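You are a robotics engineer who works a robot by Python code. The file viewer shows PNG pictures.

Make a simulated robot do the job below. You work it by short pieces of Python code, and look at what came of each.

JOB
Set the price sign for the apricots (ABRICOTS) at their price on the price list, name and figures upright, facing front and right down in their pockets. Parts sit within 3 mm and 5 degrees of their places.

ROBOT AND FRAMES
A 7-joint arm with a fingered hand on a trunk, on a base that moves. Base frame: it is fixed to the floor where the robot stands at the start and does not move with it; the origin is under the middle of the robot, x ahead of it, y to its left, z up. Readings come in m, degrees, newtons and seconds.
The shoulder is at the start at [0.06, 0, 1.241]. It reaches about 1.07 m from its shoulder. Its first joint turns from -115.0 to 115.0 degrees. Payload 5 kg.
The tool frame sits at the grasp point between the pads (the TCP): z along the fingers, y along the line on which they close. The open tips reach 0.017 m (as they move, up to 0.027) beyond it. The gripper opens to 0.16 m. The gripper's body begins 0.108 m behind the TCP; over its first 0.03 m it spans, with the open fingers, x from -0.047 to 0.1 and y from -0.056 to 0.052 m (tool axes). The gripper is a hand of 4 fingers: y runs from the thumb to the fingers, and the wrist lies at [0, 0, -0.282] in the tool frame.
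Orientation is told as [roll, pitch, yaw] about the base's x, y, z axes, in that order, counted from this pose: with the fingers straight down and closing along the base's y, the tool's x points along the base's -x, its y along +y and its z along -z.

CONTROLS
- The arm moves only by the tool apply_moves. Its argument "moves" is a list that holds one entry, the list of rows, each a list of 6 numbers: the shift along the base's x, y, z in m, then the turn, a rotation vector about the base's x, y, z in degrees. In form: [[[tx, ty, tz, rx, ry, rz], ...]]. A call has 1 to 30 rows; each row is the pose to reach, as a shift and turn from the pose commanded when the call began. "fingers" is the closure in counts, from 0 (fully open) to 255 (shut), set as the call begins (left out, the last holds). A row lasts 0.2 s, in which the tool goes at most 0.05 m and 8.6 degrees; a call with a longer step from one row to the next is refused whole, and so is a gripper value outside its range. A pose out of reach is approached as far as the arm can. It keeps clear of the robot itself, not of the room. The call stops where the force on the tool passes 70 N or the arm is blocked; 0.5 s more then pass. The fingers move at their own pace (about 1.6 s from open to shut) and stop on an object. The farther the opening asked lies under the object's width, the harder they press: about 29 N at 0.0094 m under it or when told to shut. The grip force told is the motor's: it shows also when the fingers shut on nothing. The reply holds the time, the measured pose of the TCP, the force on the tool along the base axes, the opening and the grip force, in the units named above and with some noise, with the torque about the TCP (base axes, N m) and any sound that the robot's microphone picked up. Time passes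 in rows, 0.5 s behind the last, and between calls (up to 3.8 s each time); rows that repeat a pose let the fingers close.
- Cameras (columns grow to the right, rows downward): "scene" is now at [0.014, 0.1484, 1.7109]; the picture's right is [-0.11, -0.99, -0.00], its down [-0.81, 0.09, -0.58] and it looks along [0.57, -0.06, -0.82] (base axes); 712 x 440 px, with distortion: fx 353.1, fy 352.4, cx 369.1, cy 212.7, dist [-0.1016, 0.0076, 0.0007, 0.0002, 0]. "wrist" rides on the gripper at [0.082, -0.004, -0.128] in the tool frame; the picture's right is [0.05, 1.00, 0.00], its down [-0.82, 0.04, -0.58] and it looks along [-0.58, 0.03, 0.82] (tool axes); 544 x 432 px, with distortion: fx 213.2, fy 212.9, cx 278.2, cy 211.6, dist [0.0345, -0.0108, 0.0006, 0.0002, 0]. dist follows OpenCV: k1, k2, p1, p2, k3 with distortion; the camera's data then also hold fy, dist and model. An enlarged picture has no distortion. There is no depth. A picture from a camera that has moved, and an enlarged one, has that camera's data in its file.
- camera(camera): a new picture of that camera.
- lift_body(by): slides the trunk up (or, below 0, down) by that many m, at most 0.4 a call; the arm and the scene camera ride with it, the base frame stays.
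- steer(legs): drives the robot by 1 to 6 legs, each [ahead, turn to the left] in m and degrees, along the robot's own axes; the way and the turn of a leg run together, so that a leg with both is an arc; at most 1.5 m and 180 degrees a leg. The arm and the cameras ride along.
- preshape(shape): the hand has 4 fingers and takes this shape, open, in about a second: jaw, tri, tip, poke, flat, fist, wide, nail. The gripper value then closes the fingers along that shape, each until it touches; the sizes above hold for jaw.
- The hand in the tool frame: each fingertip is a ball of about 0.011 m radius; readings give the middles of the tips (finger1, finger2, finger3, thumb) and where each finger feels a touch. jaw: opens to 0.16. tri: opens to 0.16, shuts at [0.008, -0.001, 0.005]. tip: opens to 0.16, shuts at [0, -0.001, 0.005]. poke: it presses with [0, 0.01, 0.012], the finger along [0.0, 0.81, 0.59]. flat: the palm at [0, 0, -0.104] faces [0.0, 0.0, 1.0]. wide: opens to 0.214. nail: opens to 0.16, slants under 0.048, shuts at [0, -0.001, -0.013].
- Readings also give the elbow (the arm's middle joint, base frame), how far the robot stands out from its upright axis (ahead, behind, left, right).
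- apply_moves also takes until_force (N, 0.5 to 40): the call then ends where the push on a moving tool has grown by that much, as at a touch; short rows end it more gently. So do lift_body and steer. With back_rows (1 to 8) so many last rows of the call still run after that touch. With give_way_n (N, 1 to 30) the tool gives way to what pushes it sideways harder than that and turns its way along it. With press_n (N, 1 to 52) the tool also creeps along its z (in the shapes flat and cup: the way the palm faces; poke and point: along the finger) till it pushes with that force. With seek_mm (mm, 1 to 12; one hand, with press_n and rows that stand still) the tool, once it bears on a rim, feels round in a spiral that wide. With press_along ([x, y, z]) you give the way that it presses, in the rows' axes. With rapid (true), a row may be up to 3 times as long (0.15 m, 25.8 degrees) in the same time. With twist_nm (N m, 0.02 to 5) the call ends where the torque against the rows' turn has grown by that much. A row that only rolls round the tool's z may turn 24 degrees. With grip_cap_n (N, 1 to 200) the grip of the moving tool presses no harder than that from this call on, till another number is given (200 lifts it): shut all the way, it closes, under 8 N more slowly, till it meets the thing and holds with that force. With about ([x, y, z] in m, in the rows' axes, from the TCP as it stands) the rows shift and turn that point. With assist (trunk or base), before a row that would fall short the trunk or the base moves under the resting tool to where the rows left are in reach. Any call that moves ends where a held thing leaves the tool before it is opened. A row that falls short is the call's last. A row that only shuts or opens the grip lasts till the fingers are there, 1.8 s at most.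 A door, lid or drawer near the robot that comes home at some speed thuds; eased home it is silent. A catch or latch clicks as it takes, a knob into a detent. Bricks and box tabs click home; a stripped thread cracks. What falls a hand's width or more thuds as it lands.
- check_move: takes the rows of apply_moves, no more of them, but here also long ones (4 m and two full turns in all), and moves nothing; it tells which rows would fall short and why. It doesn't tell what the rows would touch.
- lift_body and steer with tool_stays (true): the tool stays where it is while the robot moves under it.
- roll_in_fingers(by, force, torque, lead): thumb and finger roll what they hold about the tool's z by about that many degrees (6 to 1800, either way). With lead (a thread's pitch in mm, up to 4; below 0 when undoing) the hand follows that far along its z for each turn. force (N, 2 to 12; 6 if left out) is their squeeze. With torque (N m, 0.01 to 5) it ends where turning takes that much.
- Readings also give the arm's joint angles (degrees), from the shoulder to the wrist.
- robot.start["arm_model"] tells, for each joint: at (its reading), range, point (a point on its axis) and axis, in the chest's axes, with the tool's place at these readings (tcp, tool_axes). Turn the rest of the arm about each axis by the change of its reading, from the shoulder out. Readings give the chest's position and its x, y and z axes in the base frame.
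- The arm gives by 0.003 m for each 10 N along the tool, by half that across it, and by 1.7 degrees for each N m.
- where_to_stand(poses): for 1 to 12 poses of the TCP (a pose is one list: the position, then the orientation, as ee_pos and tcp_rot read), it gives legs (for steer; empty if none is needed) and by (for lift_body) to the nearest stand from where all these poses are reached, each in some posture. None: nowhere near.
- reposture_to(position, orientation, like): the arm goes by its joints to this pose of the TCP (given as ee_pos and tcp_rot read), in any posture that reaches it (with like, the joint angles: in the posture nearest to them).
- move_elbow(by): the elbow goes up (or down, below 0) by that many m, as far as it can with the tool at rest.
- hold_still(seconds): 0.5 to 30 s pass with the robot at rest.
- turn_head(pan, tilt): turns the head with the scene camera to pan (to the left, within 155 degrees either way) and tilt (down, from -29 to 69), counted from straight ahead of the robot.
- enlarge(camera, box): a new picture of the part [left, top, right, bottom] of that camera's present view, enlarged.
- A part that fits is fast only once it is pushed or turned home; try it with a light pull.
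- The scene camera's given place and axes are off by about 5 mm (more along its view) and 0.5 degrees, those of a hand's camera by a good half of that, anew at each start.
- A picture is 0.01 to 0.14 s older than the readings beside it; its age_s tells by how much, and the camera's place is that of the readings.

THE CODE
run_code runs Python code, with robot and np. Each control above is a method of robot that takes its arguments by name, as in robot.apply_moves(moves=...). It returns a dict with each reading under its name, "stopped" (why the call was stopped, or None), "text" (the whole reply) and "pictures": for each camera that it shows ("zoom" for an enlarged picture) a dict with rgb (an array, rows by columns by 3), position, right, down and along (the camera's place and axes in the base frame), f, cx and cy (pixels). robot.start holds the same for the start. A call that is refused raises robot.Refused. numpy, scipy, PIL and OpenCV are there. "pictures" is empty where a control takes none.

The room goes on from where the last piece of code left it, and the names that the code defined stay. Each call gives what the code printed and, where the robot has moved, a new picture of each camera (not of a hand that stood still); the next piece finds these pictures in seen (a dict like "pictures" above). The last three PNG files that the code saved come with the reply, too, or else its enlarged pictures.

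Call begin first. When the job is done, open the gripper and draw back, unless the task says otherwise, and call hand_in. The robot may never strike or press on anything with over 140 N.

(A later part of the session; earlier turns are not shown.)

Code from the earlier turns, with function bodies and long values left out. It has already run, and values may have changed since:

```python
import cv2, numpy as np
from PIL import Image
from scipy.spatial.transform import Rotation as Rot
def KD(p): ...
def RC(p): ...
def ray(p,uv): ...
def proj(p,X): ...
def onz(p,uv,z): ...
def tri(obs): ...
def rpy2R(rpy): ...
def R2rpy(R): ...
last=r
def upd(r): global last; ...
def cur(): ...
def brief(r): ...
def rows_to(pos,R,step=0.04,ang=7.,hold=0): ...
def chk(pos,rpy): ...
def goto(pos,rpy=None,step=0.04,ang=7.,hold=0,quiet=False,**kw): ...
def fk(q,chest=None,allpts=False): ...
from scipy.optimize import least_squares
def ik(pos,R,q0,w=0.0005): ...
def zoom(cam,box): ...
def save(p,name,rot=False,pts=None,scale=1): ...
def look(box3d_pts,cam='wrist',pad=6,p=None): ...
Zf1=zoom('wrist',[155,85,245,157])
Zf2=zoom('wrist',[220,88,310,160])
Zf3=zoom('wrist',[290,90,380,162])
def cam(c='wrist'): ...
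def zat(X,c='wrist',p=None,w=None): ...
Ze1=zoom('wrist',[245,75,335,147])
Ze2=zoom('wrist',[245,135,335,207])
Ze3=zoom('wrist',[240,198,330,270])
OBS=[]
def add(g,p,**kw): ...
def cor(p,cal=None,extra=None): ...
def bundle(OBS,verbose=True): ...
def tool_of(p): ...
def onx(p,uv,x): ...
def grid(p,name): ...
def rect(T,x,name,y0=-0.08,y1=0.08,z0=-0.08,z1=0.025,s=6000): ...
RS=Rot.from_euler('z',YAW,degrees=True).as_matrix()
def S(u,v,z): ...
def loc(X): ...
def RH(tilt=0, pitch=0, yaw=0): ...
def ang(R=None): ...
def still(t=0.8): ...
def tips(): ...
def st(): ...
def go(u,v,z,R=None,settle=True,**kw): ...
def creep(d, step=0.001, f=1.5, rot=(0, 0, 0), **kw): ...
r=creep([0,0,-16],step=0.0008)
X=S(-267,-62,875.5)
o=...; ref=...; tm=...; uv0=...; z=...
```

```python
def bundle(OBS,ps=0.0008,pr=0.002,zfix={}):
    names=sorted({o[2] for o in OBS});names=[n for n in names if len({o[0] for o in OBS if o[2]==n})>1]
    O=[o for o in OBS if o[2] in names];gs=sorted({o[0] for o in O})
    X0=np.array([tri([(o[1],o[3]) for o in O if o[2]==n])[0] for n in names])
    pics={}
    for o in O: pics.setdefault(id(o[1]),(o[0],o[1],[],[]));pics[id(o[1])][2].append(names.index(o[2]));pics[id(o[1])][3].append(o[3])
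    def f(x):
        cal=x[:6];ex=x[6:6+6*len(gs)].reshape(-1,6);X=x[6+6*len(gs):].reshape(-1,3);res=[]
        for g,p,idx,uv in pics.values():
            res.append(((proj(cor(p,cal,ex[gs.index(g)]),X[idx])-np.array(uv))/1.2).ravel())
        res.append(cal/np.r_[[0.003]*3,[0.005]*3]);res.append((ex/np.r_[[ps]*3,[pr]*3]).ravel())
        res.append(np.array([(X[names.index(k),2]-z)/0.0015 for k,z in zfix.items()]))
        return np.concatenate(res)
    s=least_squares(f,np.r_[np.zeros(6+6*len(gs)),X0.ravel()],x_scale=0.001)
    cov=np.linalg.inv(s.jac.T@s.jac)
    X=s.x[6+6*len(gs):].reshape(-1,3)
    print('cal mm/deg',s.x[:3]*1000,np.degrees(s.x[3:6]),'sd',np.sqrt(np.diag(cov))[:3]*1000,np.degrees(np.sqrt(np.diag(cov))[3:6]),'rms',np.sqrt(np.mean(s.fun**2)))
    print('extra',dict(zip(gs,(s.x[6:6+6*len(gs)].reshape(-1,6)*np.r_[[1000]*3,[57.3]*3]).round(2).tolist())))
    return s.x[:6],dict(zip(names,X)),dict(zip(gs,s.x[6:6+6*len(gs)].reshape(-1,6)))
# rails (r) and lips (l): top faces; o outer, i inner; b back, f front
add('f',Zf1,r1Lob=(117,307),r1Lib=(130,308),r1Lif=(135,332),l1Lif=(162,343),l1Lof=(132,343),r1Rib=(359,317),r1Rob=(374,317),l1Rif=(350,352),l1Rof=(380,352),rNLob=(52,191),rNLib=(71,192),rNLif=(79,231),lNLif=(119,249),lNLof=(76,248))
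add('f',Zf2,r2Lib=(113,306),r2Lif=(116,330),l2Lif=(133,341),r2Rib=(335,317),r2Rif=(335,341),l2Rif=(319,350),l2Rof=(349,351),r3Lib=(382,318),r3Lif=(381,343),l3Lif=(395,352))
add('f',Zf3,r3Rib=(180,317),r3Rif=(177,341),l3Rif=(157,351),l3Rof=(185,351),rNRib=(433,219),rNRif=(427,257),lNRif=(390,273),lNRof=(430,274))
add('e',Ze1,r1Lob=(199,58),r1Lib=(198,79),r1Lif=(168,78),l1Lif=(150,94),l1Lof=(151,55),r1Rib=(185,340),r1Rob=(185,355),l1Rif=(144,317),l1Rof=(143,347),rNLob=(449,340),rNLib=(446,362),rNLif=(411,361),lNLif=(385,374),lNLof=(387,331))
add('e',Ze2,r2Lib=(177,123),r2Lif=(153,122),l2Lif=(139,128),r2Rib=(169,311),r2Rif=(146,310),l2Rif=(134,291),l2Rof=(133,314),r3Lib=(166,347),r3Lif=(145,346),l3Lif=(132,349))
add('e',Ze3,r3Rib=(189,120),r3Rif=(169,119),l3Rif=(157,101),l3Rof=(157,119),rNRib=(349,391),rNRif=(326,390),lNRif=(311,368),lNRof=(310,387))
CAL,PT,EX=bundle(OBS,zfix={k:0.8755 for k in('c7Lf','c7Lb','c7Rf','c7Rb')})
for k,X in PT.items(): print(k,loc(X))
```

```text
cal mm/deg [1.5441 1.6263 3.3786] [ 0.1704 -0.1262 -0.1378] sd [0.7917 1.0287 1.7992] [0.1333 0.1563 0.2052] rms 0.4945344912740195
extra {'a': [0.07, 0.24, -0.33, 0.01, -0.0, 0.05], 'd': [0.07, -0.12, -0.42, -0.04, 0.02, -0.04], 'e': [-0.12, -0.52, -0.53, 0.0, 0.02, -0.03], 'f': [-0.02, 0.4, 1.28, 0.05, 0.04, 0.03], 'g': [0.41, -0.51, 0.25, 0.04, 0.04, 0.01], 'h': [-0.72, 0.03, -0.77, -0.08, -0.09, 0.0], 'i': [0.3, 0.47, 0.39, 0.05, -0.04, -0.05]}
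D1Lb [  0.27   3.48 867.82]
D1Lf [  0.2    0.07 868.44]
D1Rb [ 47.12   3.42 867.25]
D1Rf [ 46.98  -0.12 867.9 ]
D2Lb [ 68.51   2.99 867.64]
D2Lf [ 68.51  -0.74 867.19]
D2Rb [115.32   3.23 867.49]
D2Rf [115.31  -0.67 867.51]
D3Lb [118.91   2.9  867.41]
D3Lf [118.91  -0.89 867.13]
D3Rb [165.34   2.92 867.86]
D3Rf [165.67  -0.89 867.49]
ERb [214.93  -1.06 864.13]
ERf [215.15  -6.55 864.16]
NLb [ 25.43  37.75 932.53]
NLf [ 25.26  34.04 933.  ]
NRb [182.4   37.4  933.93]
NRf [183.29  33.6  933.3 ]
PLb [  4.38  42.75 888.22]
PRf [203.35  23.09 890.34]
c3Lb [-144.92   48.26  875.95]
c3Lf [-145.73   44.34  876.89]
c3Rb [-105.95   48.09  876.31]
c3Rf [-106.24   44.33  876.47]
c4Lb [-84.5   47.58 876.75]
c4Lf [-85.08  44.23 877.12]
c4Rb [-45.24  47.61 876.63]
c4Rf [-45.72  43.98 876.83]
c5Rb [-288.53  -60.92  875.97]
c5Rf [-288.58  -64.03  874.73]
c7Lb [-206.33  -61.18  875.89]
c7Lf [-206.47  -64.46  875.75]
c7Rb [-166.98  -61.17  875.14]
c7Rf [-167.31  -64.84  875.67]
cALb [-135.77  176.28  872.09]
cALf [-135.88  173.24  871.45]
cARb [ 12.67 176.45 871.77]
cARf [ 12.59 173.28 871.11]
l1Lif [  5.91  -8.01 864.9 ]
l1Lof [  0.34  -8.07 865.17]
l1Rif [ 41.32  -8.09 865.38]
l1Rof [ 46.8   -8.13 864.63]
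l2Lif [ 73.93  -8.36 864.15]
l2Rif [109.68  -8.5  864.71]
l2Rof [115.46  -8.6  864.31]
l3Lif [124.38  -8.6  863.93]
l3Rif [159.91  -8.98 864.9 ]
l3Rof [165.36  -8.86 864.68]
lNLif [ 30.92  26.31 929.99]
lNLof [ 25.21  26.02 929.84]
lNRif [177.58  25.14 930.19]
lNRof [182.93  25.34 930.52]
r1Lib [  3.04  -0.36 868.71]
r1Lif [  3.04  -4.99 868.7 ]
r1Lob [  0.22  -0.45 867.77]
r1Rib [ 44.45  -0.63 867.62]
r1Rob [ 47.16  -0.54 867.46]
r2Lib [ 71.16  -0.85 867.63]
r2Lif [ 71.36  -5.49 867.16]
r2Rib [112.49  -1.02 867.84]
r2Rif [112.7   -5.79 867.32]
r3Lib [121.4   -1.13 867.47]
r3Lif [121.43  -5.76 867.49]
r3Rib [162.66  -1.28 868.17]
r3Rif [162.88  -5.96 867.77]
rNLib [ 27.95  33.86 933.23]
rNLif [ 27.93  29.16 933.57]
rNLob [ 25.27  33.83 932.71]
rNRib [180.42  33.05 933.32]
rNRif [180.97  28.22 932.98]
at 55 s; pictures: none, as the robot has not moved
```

```python
cmdp=S(-187.6,-73.3,915.0);cmdR=RH(0,0,0.05)
YAW=-15.8;RS=Rot.from_euler('z',YAW,degrees=True).as_matrix();OS=np.r_[PT['D1Lf'][:2],0]
for k in 'D1Lf D1Rf D2Lf D2Rf D3Lf D3Rf NLf NRf c4Lf c4Lb c4Rf c4Rb c7Lf c7Lb c7Rf c7Rb c5Rf c5Rb cALf cALb cARf cARb'.split(): print(k,loc(PT[k]))
PC=np.array([0,-0.0013,0.0052])
LOG=[]
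def pinch_cmd(): return loc(cmdp+cmdR@PC)
def st():
    p,R=cur();e=(p-cmdp)@RS*1000
    print('pinch cmd',pinch_cmd(),ang(cmdR),'| read-cmd',e.round(1),(ang(R)-ang(cmdR)).round(1),'F',(RS.T@np.array(last.get('mean force',last['force']))).round(1),'w',last['width'],'g',last['gripper_force'],last['stopped'] or '',[l for l in last['text'].split('\n') if l.startswith('touch') or 'sound' in l or 'hear' in l])
def mv(P=None,R=None,step=0.03,da=6.,settle=0.6,hold=0,show=True,**kw):
    """P: pinch centre in sign frame (mm)"""
    global cmdp,cmdR
    R=cmdR if R is None else R
    P0=cmdp+cmdR@PC; P1=P0 if P is None else S(*P)
    rv=Rot.from_matrix(R@cmdR.T).as_rotvec(degrees=True);Rs=cmdR.copy()
    n=int(max(1,np.ceil(np.linalg.norm(P1-P0)/step-1e-6),np.ceil(np.linalg.norm(rv)/da-1e-6)))
    poses=[]
    for i in range(1,n+1):
        Ri=Rot.from_rotvec(rv*i/n,degrees=True).as_matrix()@Rs;poses.append((P0+(P1-P0)*i/n-Ri@PC,Ri))
    poses+=[poses[-1]]*hold
    while poses:
        ch,poses=poses[:30],poses[30:]
        rows=[list(map(float,np.r_[p-cmdp,Rot.from_matrix(Ri@cmdR.T).as_rotvec(degrees=True)])) for p,Ri in ch]
        r=upd(robot.apply_moves(moves=[rows],**kw))
        if r['stopped']:
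            print('STOP:',r['stopped'],'F',(RS.T@np.array(r['force'])).round(1))
            d=ch[-1][0]-cmdp;L=np.linalg.norm(d)
            t=np.clip((np.array(r['ee_pos'])-cmdp)@d/L**2,0,1) if L>1e-6 else 1
            cmdp=cmdp+d*t;cmdR=Rot.from_rotvec(np.array(rows[-1][3:])*t,degrees=True).as_matrix()@cmdR
            break
        cmdp,cmdR=ch[-1]
    if 'short' in r['text']: print([l for l in r['text'].split('\n') if 'short' in l])
    if settle: still(settle)
    LOG.append((cur()[0]-cmdp)@RS*1000)
    if show: st()
    return r
def rel(d,R=None,**kw): return mv(pinch_cmd()+np.array(d,float),R,**kw)
def grip(c,n=3,**kw):
    r=upd(robot.apply_moves(moves=[[[0]*6]*n],fingers=int(c),**kw));st();print(r['fingertips']);return r
rel([0,0,25])
grip(222)
mv([-75.5,45.5,940],RH(8))
mv([-75.5,45.5,900])
Zq=zoom('wrist',[225,110,335,250])
```

```text
D1Lf [  0.     0.   868.44]
D1Rf [ 46.79   0.05 867.9 ]
D2Lf [ 68.32  -0.46 867.19]
D2Rf [115.11  -0.14 867.51]
D3Lf [118.72  -0.34 867.13]
D3Rf [165.48  -0.1  867.49]
NLf [ 24.88  34.1  933.  ]
NRf [182.92  34.48 933.3 ]
c4Lf [-85.51  43.71 877.12]
c4Lb [-84.94  47.06 876.75]
c4Rf [-46.14  43.67 876.83]
c4Rb [-45.68  47.29 876.63]
c7Lf [-206.32  -65.61  875.75]
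c7Lb [-206.2   -62.33  875.89]
c7Rf [-167.16  -65.79  875.67]
c7Rb [-166.85  -62.12  875.14]
c5Rf [-288.43  -65.62  874.73]
c5Rb [-288.4   -62.51  875.97]
cALf [-136.98  172.45  871.45]
cALb [-136.89  175.49  872.09]
cARf [ 11.48 173.27 871.11]
cARb [ 11.55 176.43 871.77]
pinch cmd [-187.4   -75.66  934.8 ] [0.   0.   0.35] | read-cmd [0.3 0.5 0.7] [0.  0.  0.1] F [-0.1 -0.1 -0.2] w 0.0035 g 0.1  []
pinch cmd [-187.4   -75.66  934.8 ] [0.   0.   0.35] | read-cmd [0.5 0.4 0.7] [0.  0.  0.1] F [-0.1 -0.1 -0.1] w 0.019 g 0.0  []
[[0.0297, 0.1249, -0.0146], [-0.0004, 0.0213, 0.0063], [-0.0304, 0.1257, -0.0146], [0.0008, -0.023, 0.0035]]
pinch cmd [-75.5  45.5 940. ] [8. 0. 0.] | read-cmd [ 0.5 -0.3  2.4] [0.  0.1 0.3] F [ 0.  -0.2  0. ] w 0.0191 g 0.1  []
pinch cmd [-75.5  45.5 900. ] [8. 0. 0.] | read-cmd [-0.  -0.6  1. ] [0.  0.1 0.3] F [ 0.  -0.2  0. ] w 0.0191 g 0.0  []
at 61 s; pictures: scene, wrist, 131_zoom.png
```

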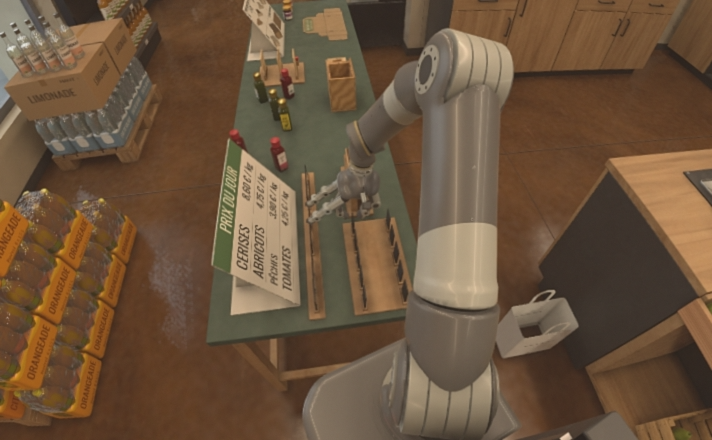

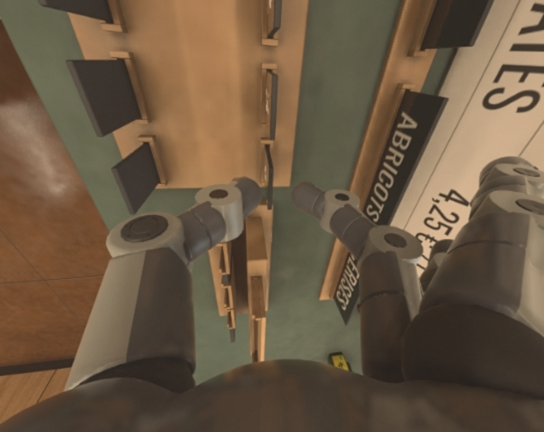

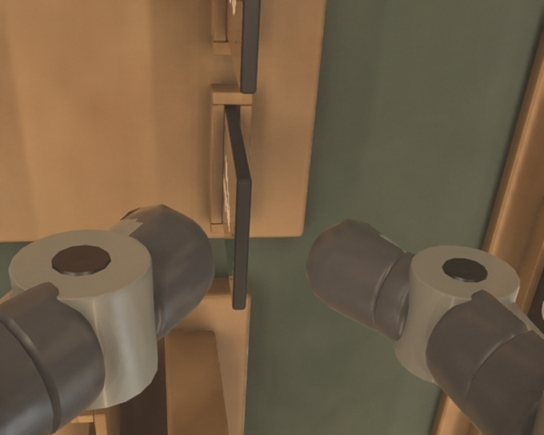

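```python
print(proj(cor(Zq),[PT[k] for k in('c4Lf','c4Lb','c4Rf','c4Rb')]))
mv([-75.5,45.7,885],step=0.005)
mv([-75.5,45.7,869],step=0.003,until_force=3)
Zq=zoom('wrist',[230,150,330,230])
print(proj(cor(Zq),[PT[k] for k in('c4Lf','c4Lb','c4Rf','c4Rb')]));print(tips())
```

```text
[[237.4021 177.2834]
 [250.4786 178.7299]
 [232.6135 307.2068]
 [245.2138 307.7236]]
pinch cmd [-75.5  45.7 885. ] [8. 0. 0.] | read-cmd [-0.1 -0.2 -0.5] [0.  0.1 0.3] F [-0.   0.2 -0.3] w 0.0191 g 0.0  []
pinch cmd [-75.5  45.7 869. ] [8. 0. 0.] | read-cmd [-0.   0.6  0.8] [0.  0.1 0.3] F [ 0.2  0.5 -0.1] w 0.0191 g 0.1  []
[[238.1414 206.7171]
 [264.7745 208.8317]
 [224.5168 451.8432]
 [249.7094 452.1617]]
[[-105.81  168.38  906.99]
 [ -75.25   68.86  871.83]
 [ -45.72  169.49  907.  ]
 [ -76.22   24.59  868.43]]
at 65 s; pictures: scene, wrist, 137_zoom.png
```

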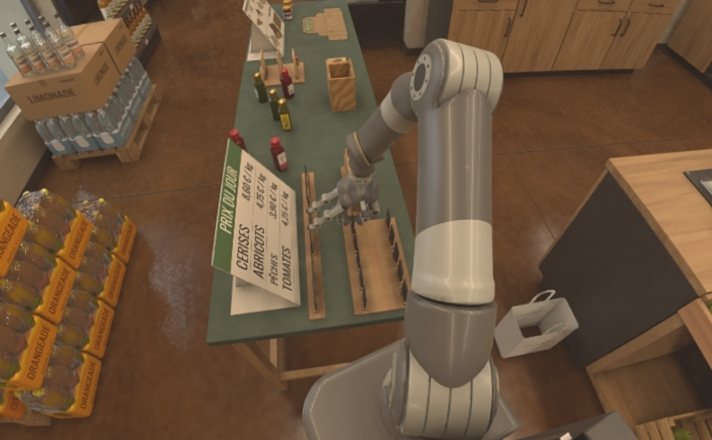

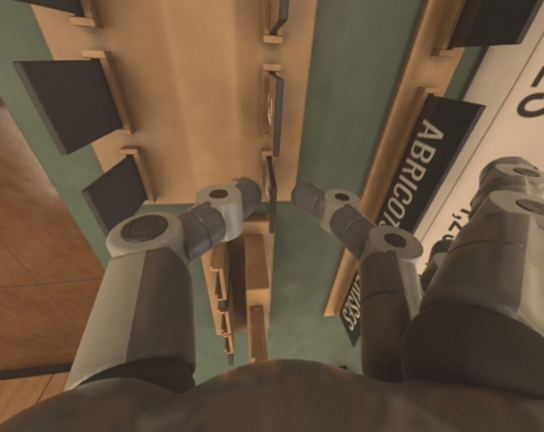

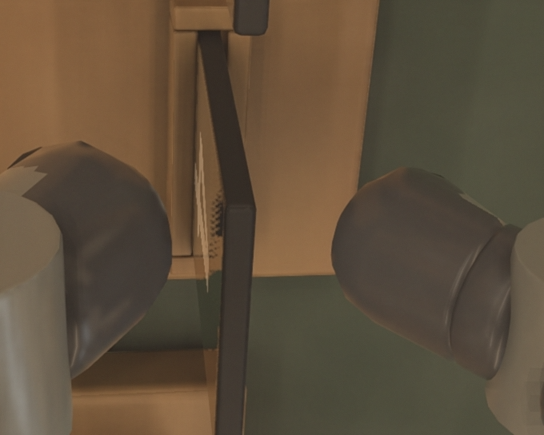

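```python
rel([0,-1.3,0])
grip(243,n=3,grip_cap_n=8)
grip(255,n=6,grip_cap_n=8)
Zq=zoom('wrist',[230,150,330,230])
```

```text
pinch cmd [-75.5  44.4 869. ] [8. 0. 0.] | read-cmd [ 1.  -0.3  1.3] [0.  0.1 0.3] F [-0.1  0.2 -0.1] w 0.0191 g 0.1  []
pinch cmd [-75.5  44.4 869. ] [8. 0. 0.] | read-cmd [ 1.  -0.4  1.3] [0.  0.1 0.3] F [-0.1  0.3 -0.2] w 0.0068 g 0.1  []
[[0.0297, 0.1247, -0.0141], [-0.0004, 0.0138, 0.0062], [-0.0294, 0.1237, -0.0137], [-0.0001, -0.0169, 0.0051]]
pinch cmd [-75.5  44.4 869. ] [8. 0. 0.] | read-cmd [ 1.  -0.4  1.2] [0.  0.1 0.3] F [-0.1 -0.1 -0. ] w 0.0004 g 8.5  ['touch: [-, [0.0005, 0.0017, 0.0058], -, [-0.0003, -0.0025, 0.0045]]']
[[0.0296, 0.0985, 0.0039], [0.0003, 0.0106, 0.0058], [-0.0307, 0.0976, 0.0043], [0.0002, -0.0124, 0.0038]]
at 70 s; pictures: scene, wrist, 143_zoom.png
```

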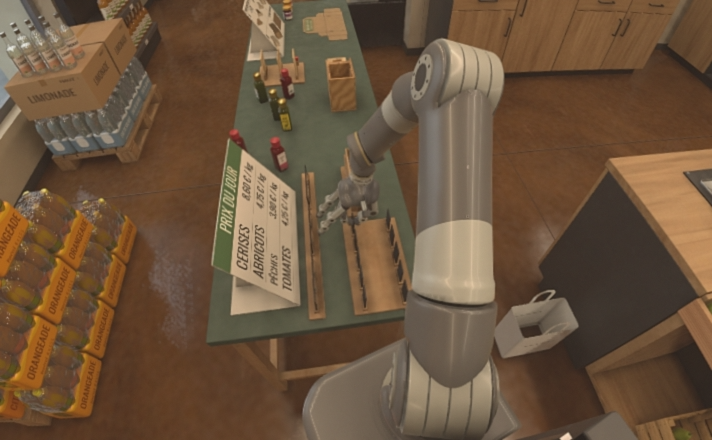

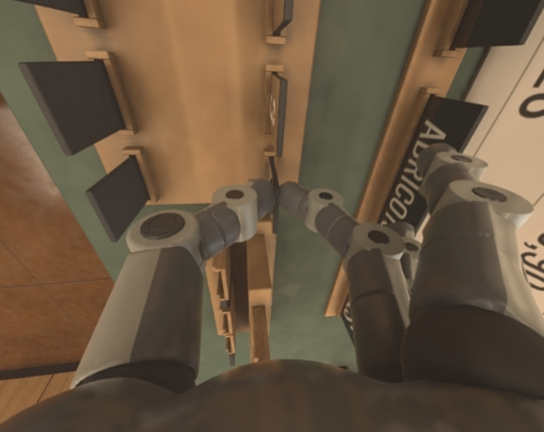

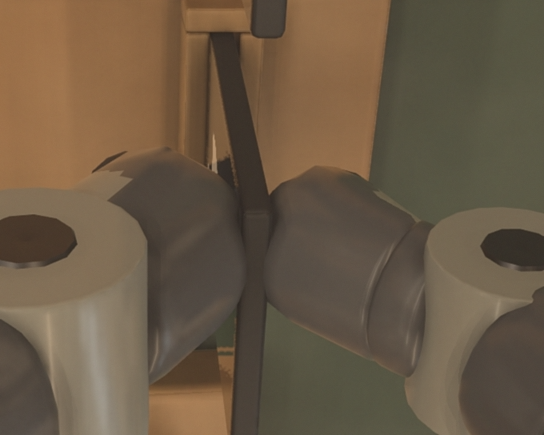

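```python
rel([0,0,20],step=0.004)
rel([0,0,60],step=0.015)
W=cam()
Zq=zoom('wrist',[230,120,330,230])
Sx=cam('scene');Zs=zat(S(-66,45,920),'scene',Sx)
```

```text
pinch cmd [-75.5  44.4 889. ] [8. 0. 0.] | read-cmd [ 0.1  0.6 -0.4] [0.  0.1 0.3] F [-0.  0.  0.] w 0.0004 g 8.2  ['touch: [-, [0.0006, 0.0018, 0.0047], -, [-0.0005, -0.0019, 0.0049]]']
pinch cmd [-75.5  44.4 949. ] [8. 0. 0.] | read-cmd [0.3 2.4 2.2] [0.  0.1 0.3] F [-0.  -0.4 -0.1] w 0.0004 g 8.3  ['touch: [-, [0.0002, 0.0022, 0.0052], -, [-0.0004, -0.0027, 0.0055]]']
at 73 s; pictures: scene, wrist, 150_zoom.png, 152_zoom.png
```

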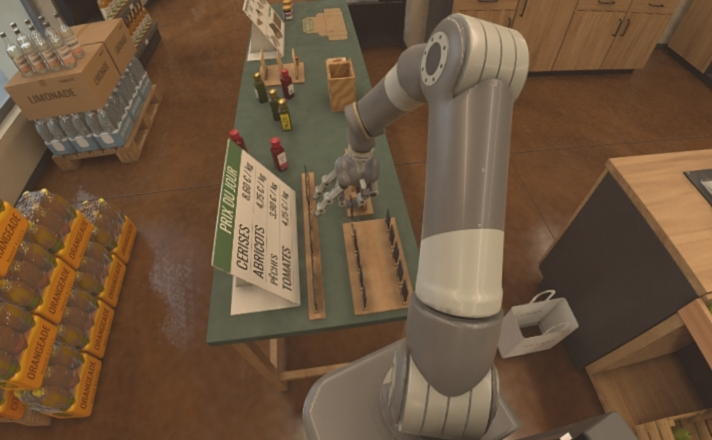

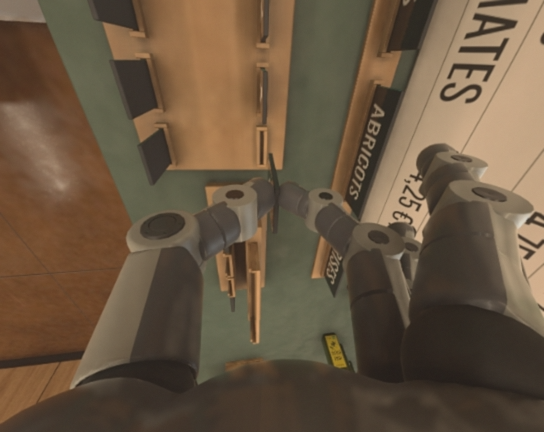

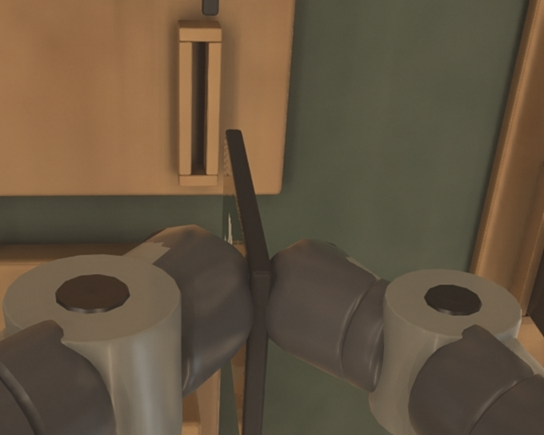

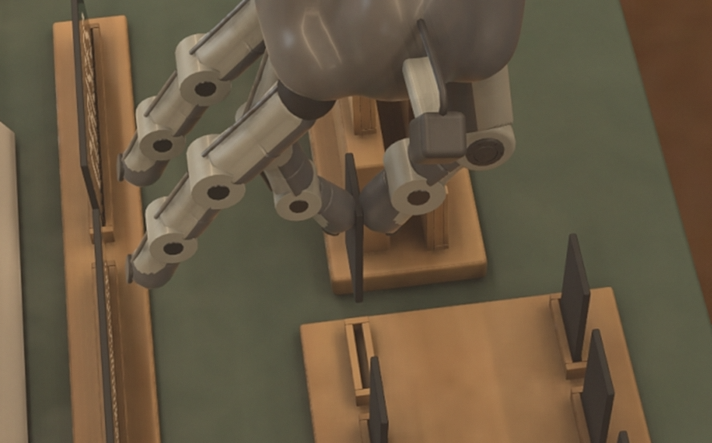

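```python
Zq2=zoom('wrist',[232,175,322,247])
def plane_hit(p,uv,axis,val):
    o,d=ray(p,uv);o=(o-OS)@RS*1000;d=d@RS
    return (o+d*(val-o[axis])/d[axis]).round(2)
def camcmd(p):
    # camera placed by the commanded pose (noise-free) with calibrated mount
    q=dict(p);q['position']=cmdp+cmdR@MOUNT_p;q['right'],q['down'],q['along']=(cmdR@MOUNT_R.T).T
    return cor(q)
MOUNT_p=np.array([0.082,-0.004,-0.128])
MOUNT_R=RC(dict(right=[0.0513,0.9987,0.0009],down=[-0.8155,0.0425,-0.5773],along=[-0.5767,0.0288,0.8165]))
T=tool_of(Zq);print({k:T[k] for k in('position','right','down','along')})
for c in (cor(Zq),camcmd(Zq)):
    print('cam',loc(c['position']))
    print('top',plane_hit(c,(260.5,271.5),2,956),'bottom',plane_hit(c,(233,130),0,-85.3))
    print('holder top near',plane_hit(c,(200,42),0,-86.5))
```

```text
{'position': array([ 0.082 , -0.0049, -0.1276]), 'right': array([0.0521, 0.9987, 0.0005]), 'down': array([-0.8163,  0.0428, -0.5762]), 'along': array([-0.5753,  0.0297,  0.8174])}
cam [-153.6    26.38 1080.73]
top [-83.29  47.53 956.  ] bottom [-85.3   49.71 893.95]
holder top near [-86.5   47.68 825.09]
cam [-154.31   25.13 1078.96]
top [-84.35  45.53 956.  ] bottom [-85.3   47.94 892.47]
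holder top near [-86.5   45.83 824.4 ]
at 73 s; pictures: 154_zoom.png
```

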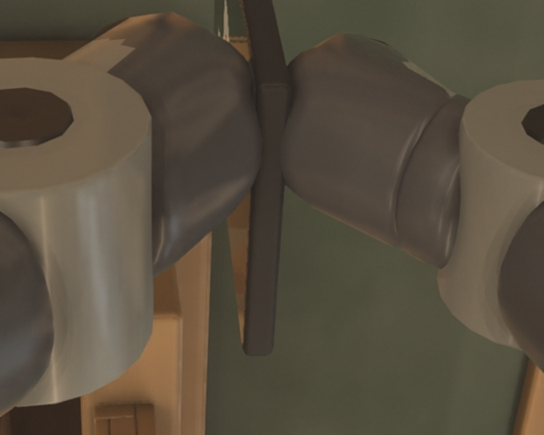

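```python
def card_pts(x,W,H,T=3.4):
    # x: top centre (sign frame mm) + euler xyz deg
    R=Rot.from_euler('xyz',x[3:6],degrees=True).as_matrix();out={}
    for a,su in(('L',-1),('R',1)):
        for b,sz in(('t',0),('b',-1)):
            for c,sv in(('f',-1),('k',1),('',0)):
                out[a+b+c]=np.array(x[:3])+R@np.array([su*W/2,sv*T/2,sz*H])
    return out
def S3(P): return OS+np.array(P,float)@RS.T/1000
def fitcard(obsw,obss=[],W=39.5,H=None,x0=None,prior=None):
    def f(x):
        c=card_pts(x,W,H or x[6]);res=[]
        for p,k,uv in obsw: res+=list(proj(p,S3(c[k]))[0]-uv)
        for p,k,uv in obss: res+=list((proj(p,S3(c[k]))[0]+x[7:9]-uv)/0.8)
        res+=list(x[7:9]/30);res.append((x[6]-63)/10)
        if prior: res+=prior(x)
        return np.array(res)
    s=least_squares(f,np.r_[x0,63,0,0]);sd=np.sqrt(np.diag(np.linalg.inv(s.jac.T@s.jac)))
    print('card',s.x.round(2),'\n sd',sd.round(2),'\n res',s.fun.round(1));return s.x
a,b=camcmd(Zq),camcmd(Zq2)
ow=[(a,'Lt',(260.5,271.5)),(a,'Lb',(233,129.5)),(b,'Lt',(272,84)),(b,'Rt',(258.5,355))]
os_=[(Zs,'Lt',(359,210)),(Zs,'Lb',(359,301)),(Zs,'Rt',(350,154))]
x=fitcard(ow,os_,x0=[-65,45,956,0,0,0],prior=lambda x:[(x[2]-956)/1.0])
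x=fitcard(ow,os_,x0=[-65,45,956,0,0,0],prior=lambda x:[(x[2]-956)/1.0,x[4]/0.3])
x=fitcard(ow,[],x0=[-65,45,956,0,0,0],prior=lambda x:[(x[2]-956)/1.0,x[4]/0.3])
```

```text
card [-64.94  45.42 956.65   2.42   0.52   0.15  65.22   1.34  10.18] 
 sd [0.38 0.12 0.56 0.2  0.35 0.22 1.01 0.58 0.64] 
 res [-0.2  0.7  0.4 -0.7  0.3  0.5 -0.5 -0.8  1.1  4.7  0.6 -0.6 -1.7 -4.1  0.   0.3  0.2  0.7]
card [-64.79  45.46 956.43   2.44   0.22   0.12  65.95   1.51   9.95] 
 sd [0.35 0.12 0.53 0.2  0.23 0.22 0.8  0.56 0.61] 
 res [-0.2  0.5  0.3 -0.3  0.3  0.2 -0.4 -0.5  1.1  4.7  0.5 -0.2 -1.6 -4.5  0.1  0.3  0.3  0.4  0.7]
card [-64.73  45.49 956.35   2.44  -0.04   0.18  66.53   0.     0.  ] 
 sd [ 0.42  0.13  0.61  0.23  0.28  0.23  1.33 30.   30.  ] 
 res [-0.3  0.3 -0.   0.   0.2 -0.1 -0.  -0.2  0.   0.   0.4  0.4 -0.1]
at 73 s; pictures: none, as the robot has not moved
```

```python
HC=65.5
def set_held(x,H):
    global HB,HR
    c=card_pts(x,39.5,H);B=S3((c['Lb']+c['Rb'])/2)
    HB=cmdR.T@(B-cmdp);HR=cmdR.T@RS@Rot.from_euler('xyz',x[3:6],degrees=True).as_matrix()
def held(): return loc(cmdp+cmdR@HB),Rot.from_matrix(RS.T@cmdR@HR).as_euler('xyz',degrees=True).round(2)
def mvc(B,e=None,**kw):
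    R=cmdR if e is None else RS@Rot.from_euler('xyz',e,degrees=True).as_matrix()@HR.T
    p=S(*B)-R@HB
    r=mv(loc(p+R@PC),R,**kw);print('   card bottom',*held());return r
x=fitcard(ow,[],H=HC,x0=[-65,45,956,0,0,0],prior=lambda x:[(x[2]-956)/1.0,x[4]/0.3])
set_held(x,HC);print(held())
mvc([-65,-2.6,900],[4,0,0])
mvc([23.4,-2.6,895])
mvc([23.4,-2.6,876],step=0.005)
def overlay(p,segs,name,sc=2):
    im=cv2.resize(p['rgb'],None,fx=sc,fy=sc,interpolation=cv2.INTER_CUBIC)
    for P,col in segs:
        uv=(proj(p,S3(P))+0.5)*sc-0.5
        for q in uv: cv2.circle(im,(int(round(q[0])),int(round(q[1]))),2,col,-1)
    Image.fromarray(im).save(name)
def heldpts(W=39.5,H=None):
    H=H or HC
    B=cmdp+cmdR@HB;R=cmdR@HR
    return np.array([loc(B+R@np.array([su*W/2,sv*1.7,z])/1000) for su in(-1,1) for sv in(-1,1) for z in(0,H)])
def signpts(): return np.array([loc(X) for k,X in PT.items() if k[0] in 'DrlNE'])
Z1=zoom('wrist',[225,125,315,197])
overlay(camcmd(Z1),[(signpts(),(255,0,0)),(heldpts(),(0,255,0))],'ov.png')
```

```text
card [-64.97  45.44 956.67   2.38   0.14   0.21  63.     0.     0.  ] 
 sd [ 0.29  0.11  0.45  0.22  0.17  0.23 10.   30.   30.  ] 
 res [-0.3  0.2 -0.   0.4  0.2 -0.2  0.  -0.2  0.   0.   0.   0.7  0.5]
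(array([-65.13,  48.16, 891.23]), array([2.38, 0.14, 0.21]))
pinch cmd [-75.52  -7.95 957.62] [ 9.62 -0.13 -0.22] | read-cmd [ 0.1 -0.5  1.9] [ 0.1 -0.1  0.2] F [-0.1 -0.1 -0.4] w 0.0004 g 8.4  ['touch: [-, [0.0, 0.0015, 0.0046], -, [0.0008, -0.0022, 0.0046]]']
   card bottom [-65.   -2.6 900. ] [4. 0. 0.]
pinch cmd [ 12.88  -7.95 952.62] [ 9.62 -0.13 -0.22] | read-cmd [ 0.2 -0.1 -1.1] [ 0.1 -0.1  0. ] F [ 0.2  0.2 -0.1] w 0.0004 g 7.7  ['touch: [-, [-0.0005, 0.0022, 0.0048], -, [0.0004, -0.002, 0.0051]]']
   card bottom [ 23.4  -2.6 895. ] [4. 0. 0.]
pinch cmd [ 12.88  -7.95 933.62] [ 9.62 -0.13 -0.22] | read-cmd [-0.3 -0.8  0.5] [ 0.1 -0.1  0. ] F [ 0.1  0.3 -0.2] w 0.0004 g 8.1  ['touch: [-, [-0.0004, 0.0018, 0.0051], -, [0.0008, -0.0013, 0.0047]]']
   card bottom [ 23.4  -2.6 876. ] [4. 0. 0.]
at 78 s; pictures: scene, wrist, ov.png
```

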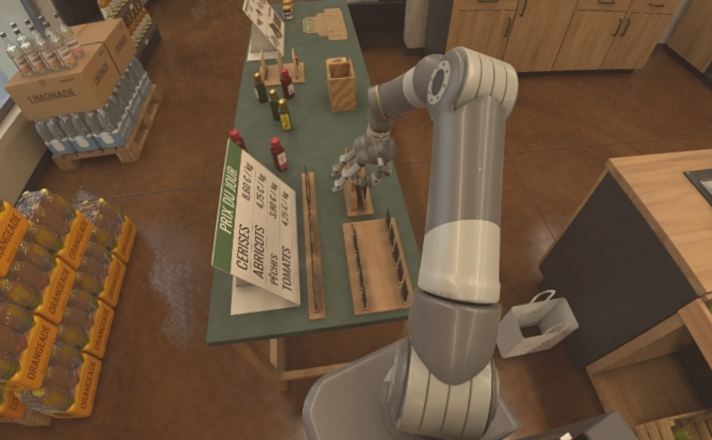

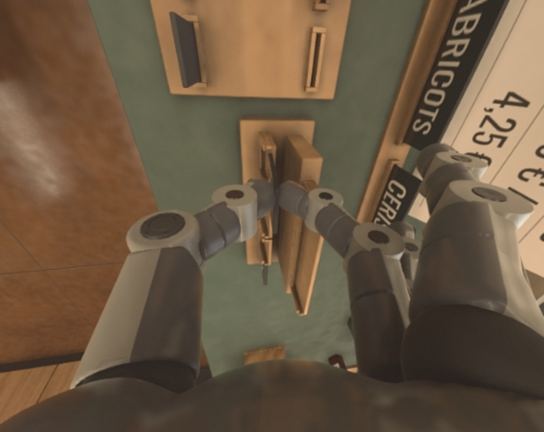

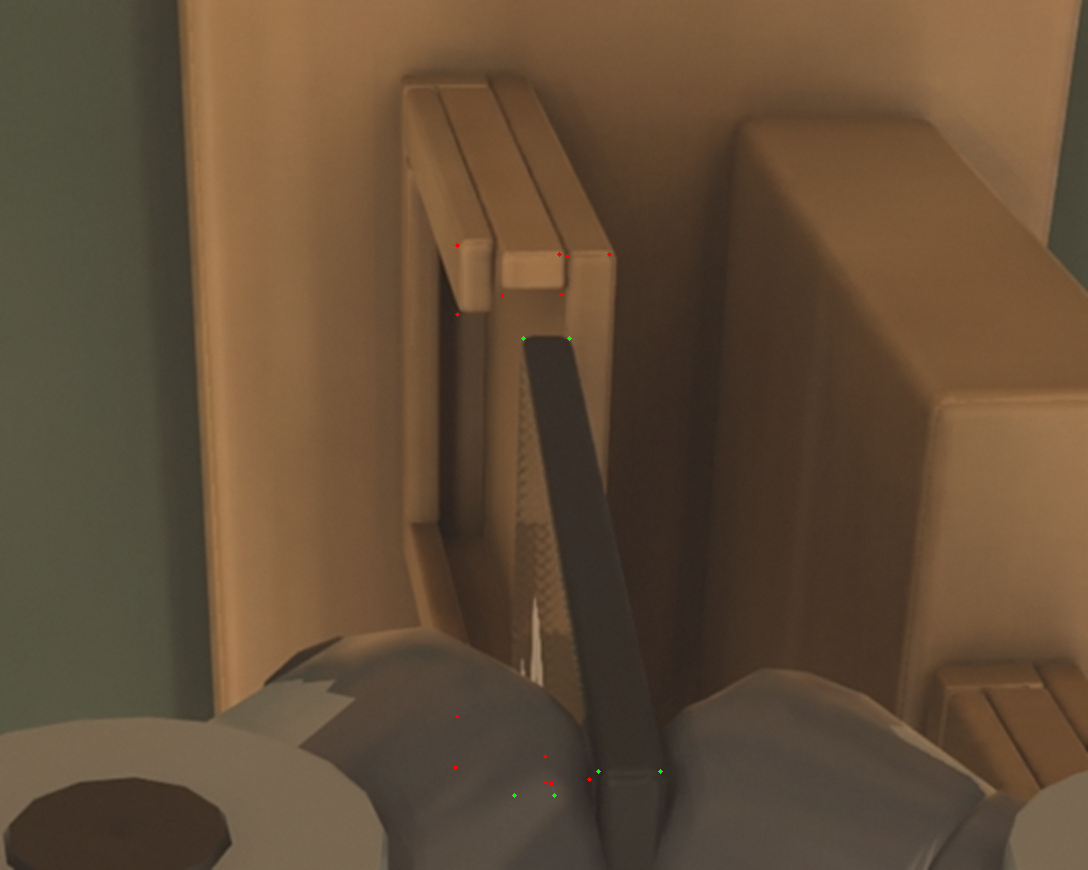

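```python
mvc([23.2,-2.6,870],step=0.002,until_force=2)
Z1=zoom('wrist',[225,125,315,197])
overlay(camcmd(Z1),[(signpts(),(255,0,0)),(heldpts(),(0,255,0))],'ov.png')
Sx=cam('scene');Zs=zat(S(23,0,880),'scene',Sx);save(Zs,'zs.png')
```

```text
pinch cmd [ 12.68  -7.95 927.62] [ 9.62 -0.13 -0.22] | read-cmd [ 0.1 -0.5  1.3] [ 0.1 -0.1  0.1] F [-0.   0.2 -0.3] w 0.0004 g 7.6  ['touch: [-, [-0.0002, 0.0018, 0.0054], -, [-0.0002, -0.0018, 0.006]]']
   card bottom [ 23.2  -2.6 870. ] [4. 0. 0.]
at 80 s; pictures: scene, wrist, ov.png, zs.png
```

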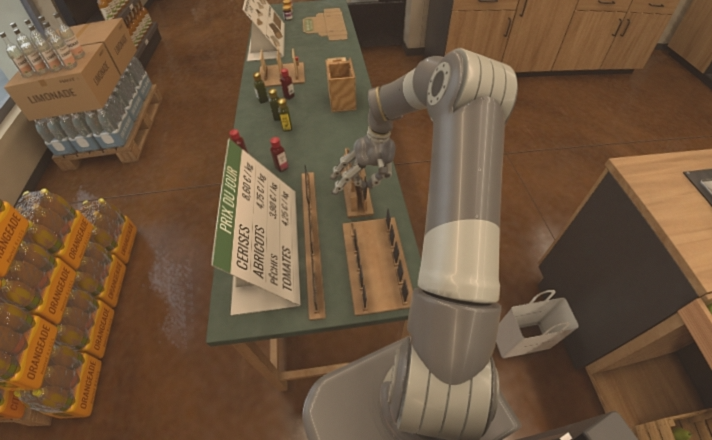

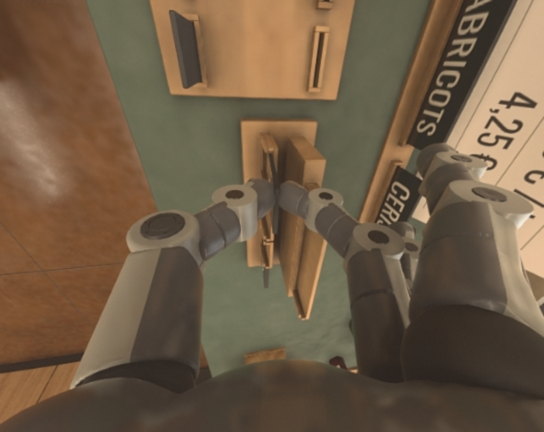

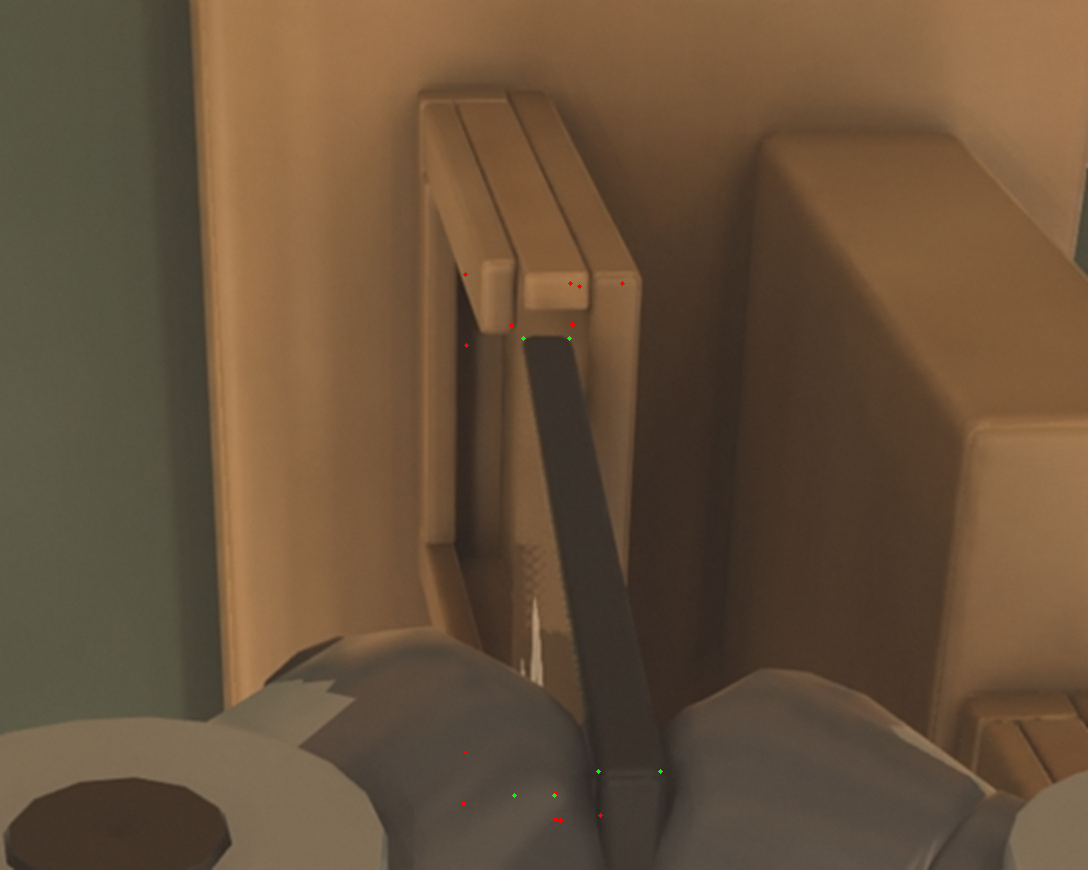

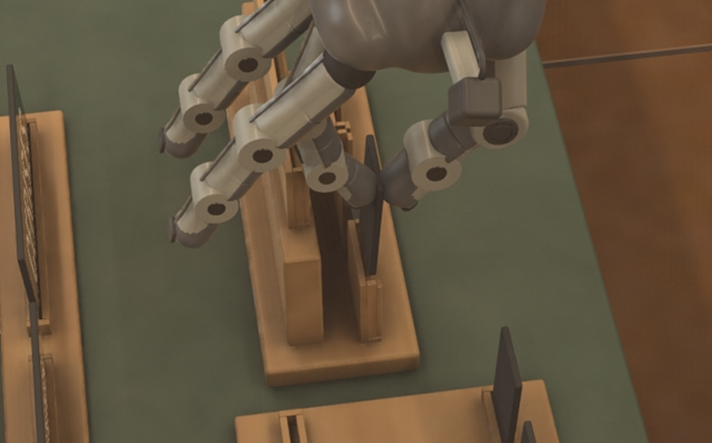

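```python
mvc([22.8,-1.5,868],step=0.001,until_force=2)
def view(box=(225,125,315,197),name='ov.png'):
    global Z1
    Z1=zoom('wrist',box);overlay(camcmd(Z1),[(signpts(),(255,0,0)),(heldpts(),(0,255,0))],name)
view()
```

```text
pinch cmd [ 12.28  -6.85 925.62] [ 9.62 -0.13 -0.22] | read-cmd [0.3 0.7 0.6] [ 0.1 -0.1  0. ] F [-0.1 -0.  -0.3] w 0.0004 g 7.7  ['touch: [-, [0.0001, 0.0022, 0.0059], -, [0.0002, -0.0024, 0.0047]]']
   card bottom [ 22.8  -1.5 868. ] [4. 0. 0.]
at 81 s; pictures: scene, wrist, ov.png
```

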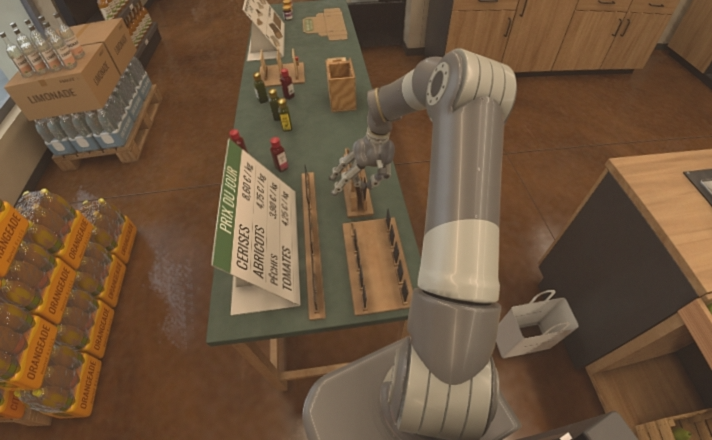

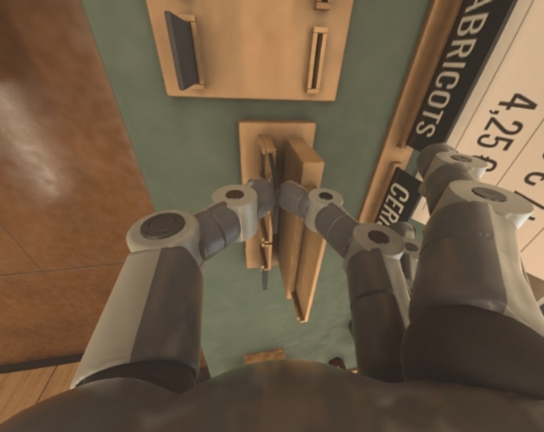

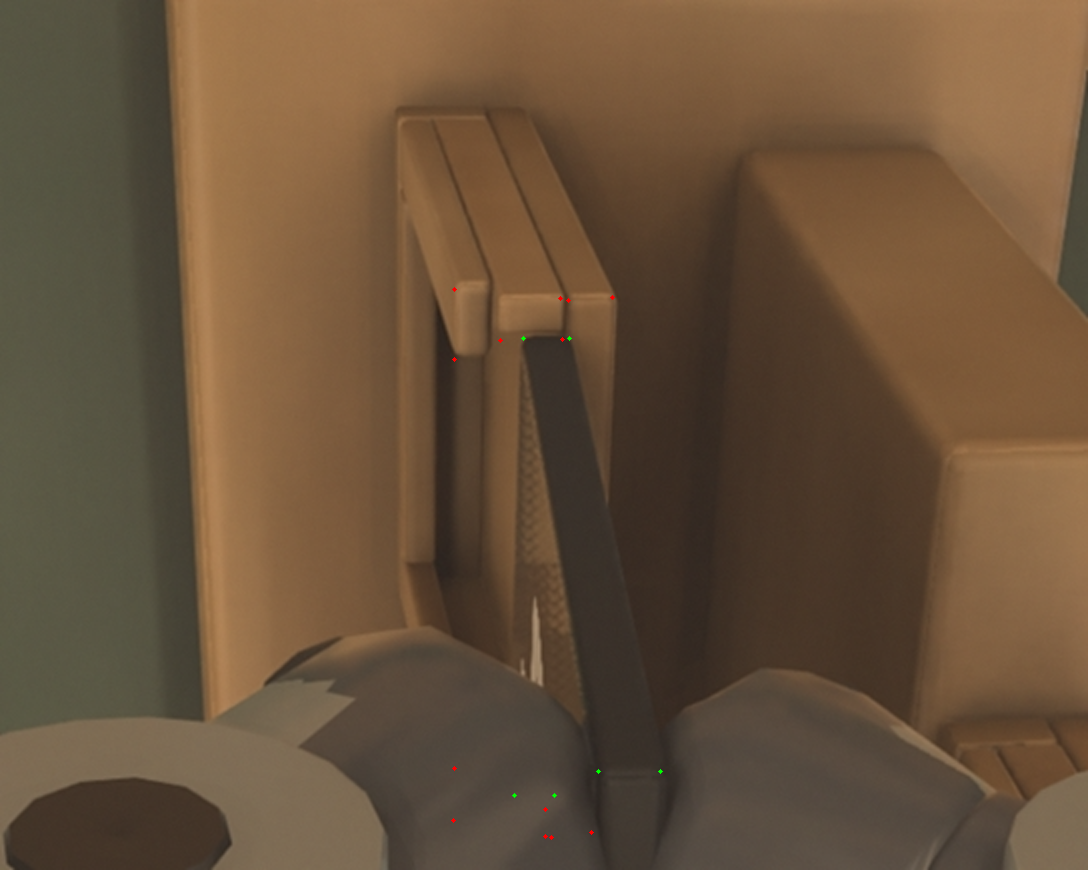

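```python
mvc([23.2,-2.2,868],step=0.001)
view(name='ov.png')
still(1.5)
view(name='ov2.png')
```

```text
pinch cmd [ 12.68  -7.55 925.62] [ 9.62 -0.13 -0.22] | read-cmd [ 1.2  1.2 -0.6] [ 0.1 -0.1  0.1] F [-0.4  0.1  0.3] w 0.0004 g 7.9  ['touch: [-, [0.0004, 0.0022, 0.0055], -, [0.0002, -0.0017, 0.0051]]']
   card bottom [ 23.2  -2.2 868. ] [4. 0. 0.]
at 84 s; pictures: scene, wrist, ov.png, ov2.png
```

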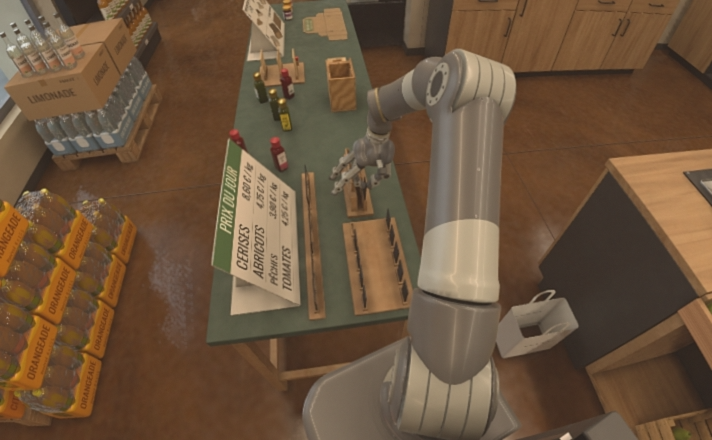

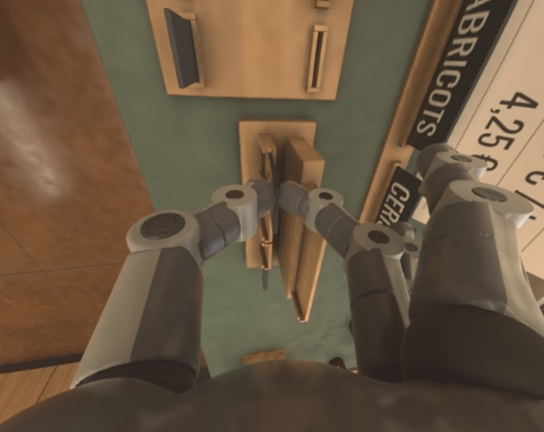

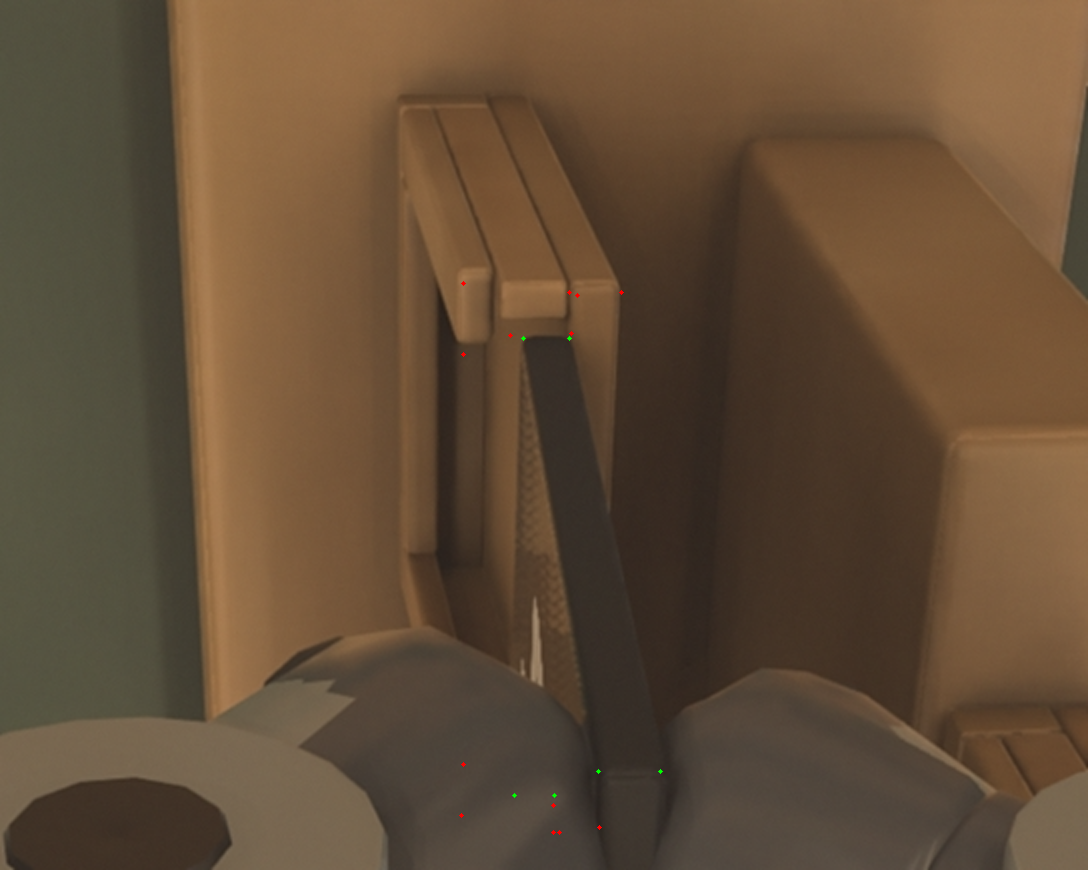

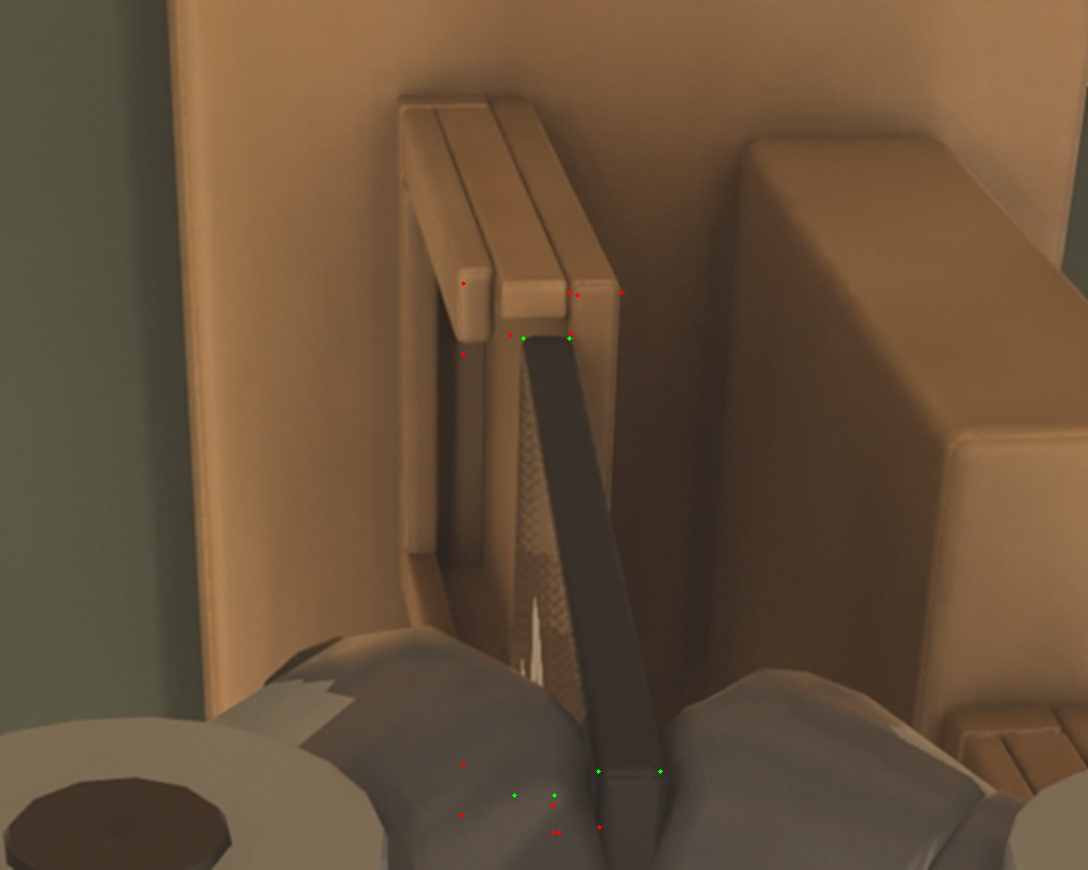

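```python
mvc([23.0,-2.6,864],step=0.0007,until_force=1.8)
view(name='ov.png')
```

```text
pinch cmd [ 12.48  -7.95 921.62] [ 9.62 -0.13 -0.22] | read-cmd [0.2 0.5 0.3] [ 0.1 -0.1  0. ] F [-0.4  0.  -0.4] w 0.0004 g 7.9  ['touch: [-, [-0.0001, 0.0026, 0.0053], -, [-0.0006, -0.0017, 0.0048]]']
   card bottom [ 23.   -2.6 864. ] [4. 0. 0.]
at 86 s; pictures: scene, wrist, ov.png
```

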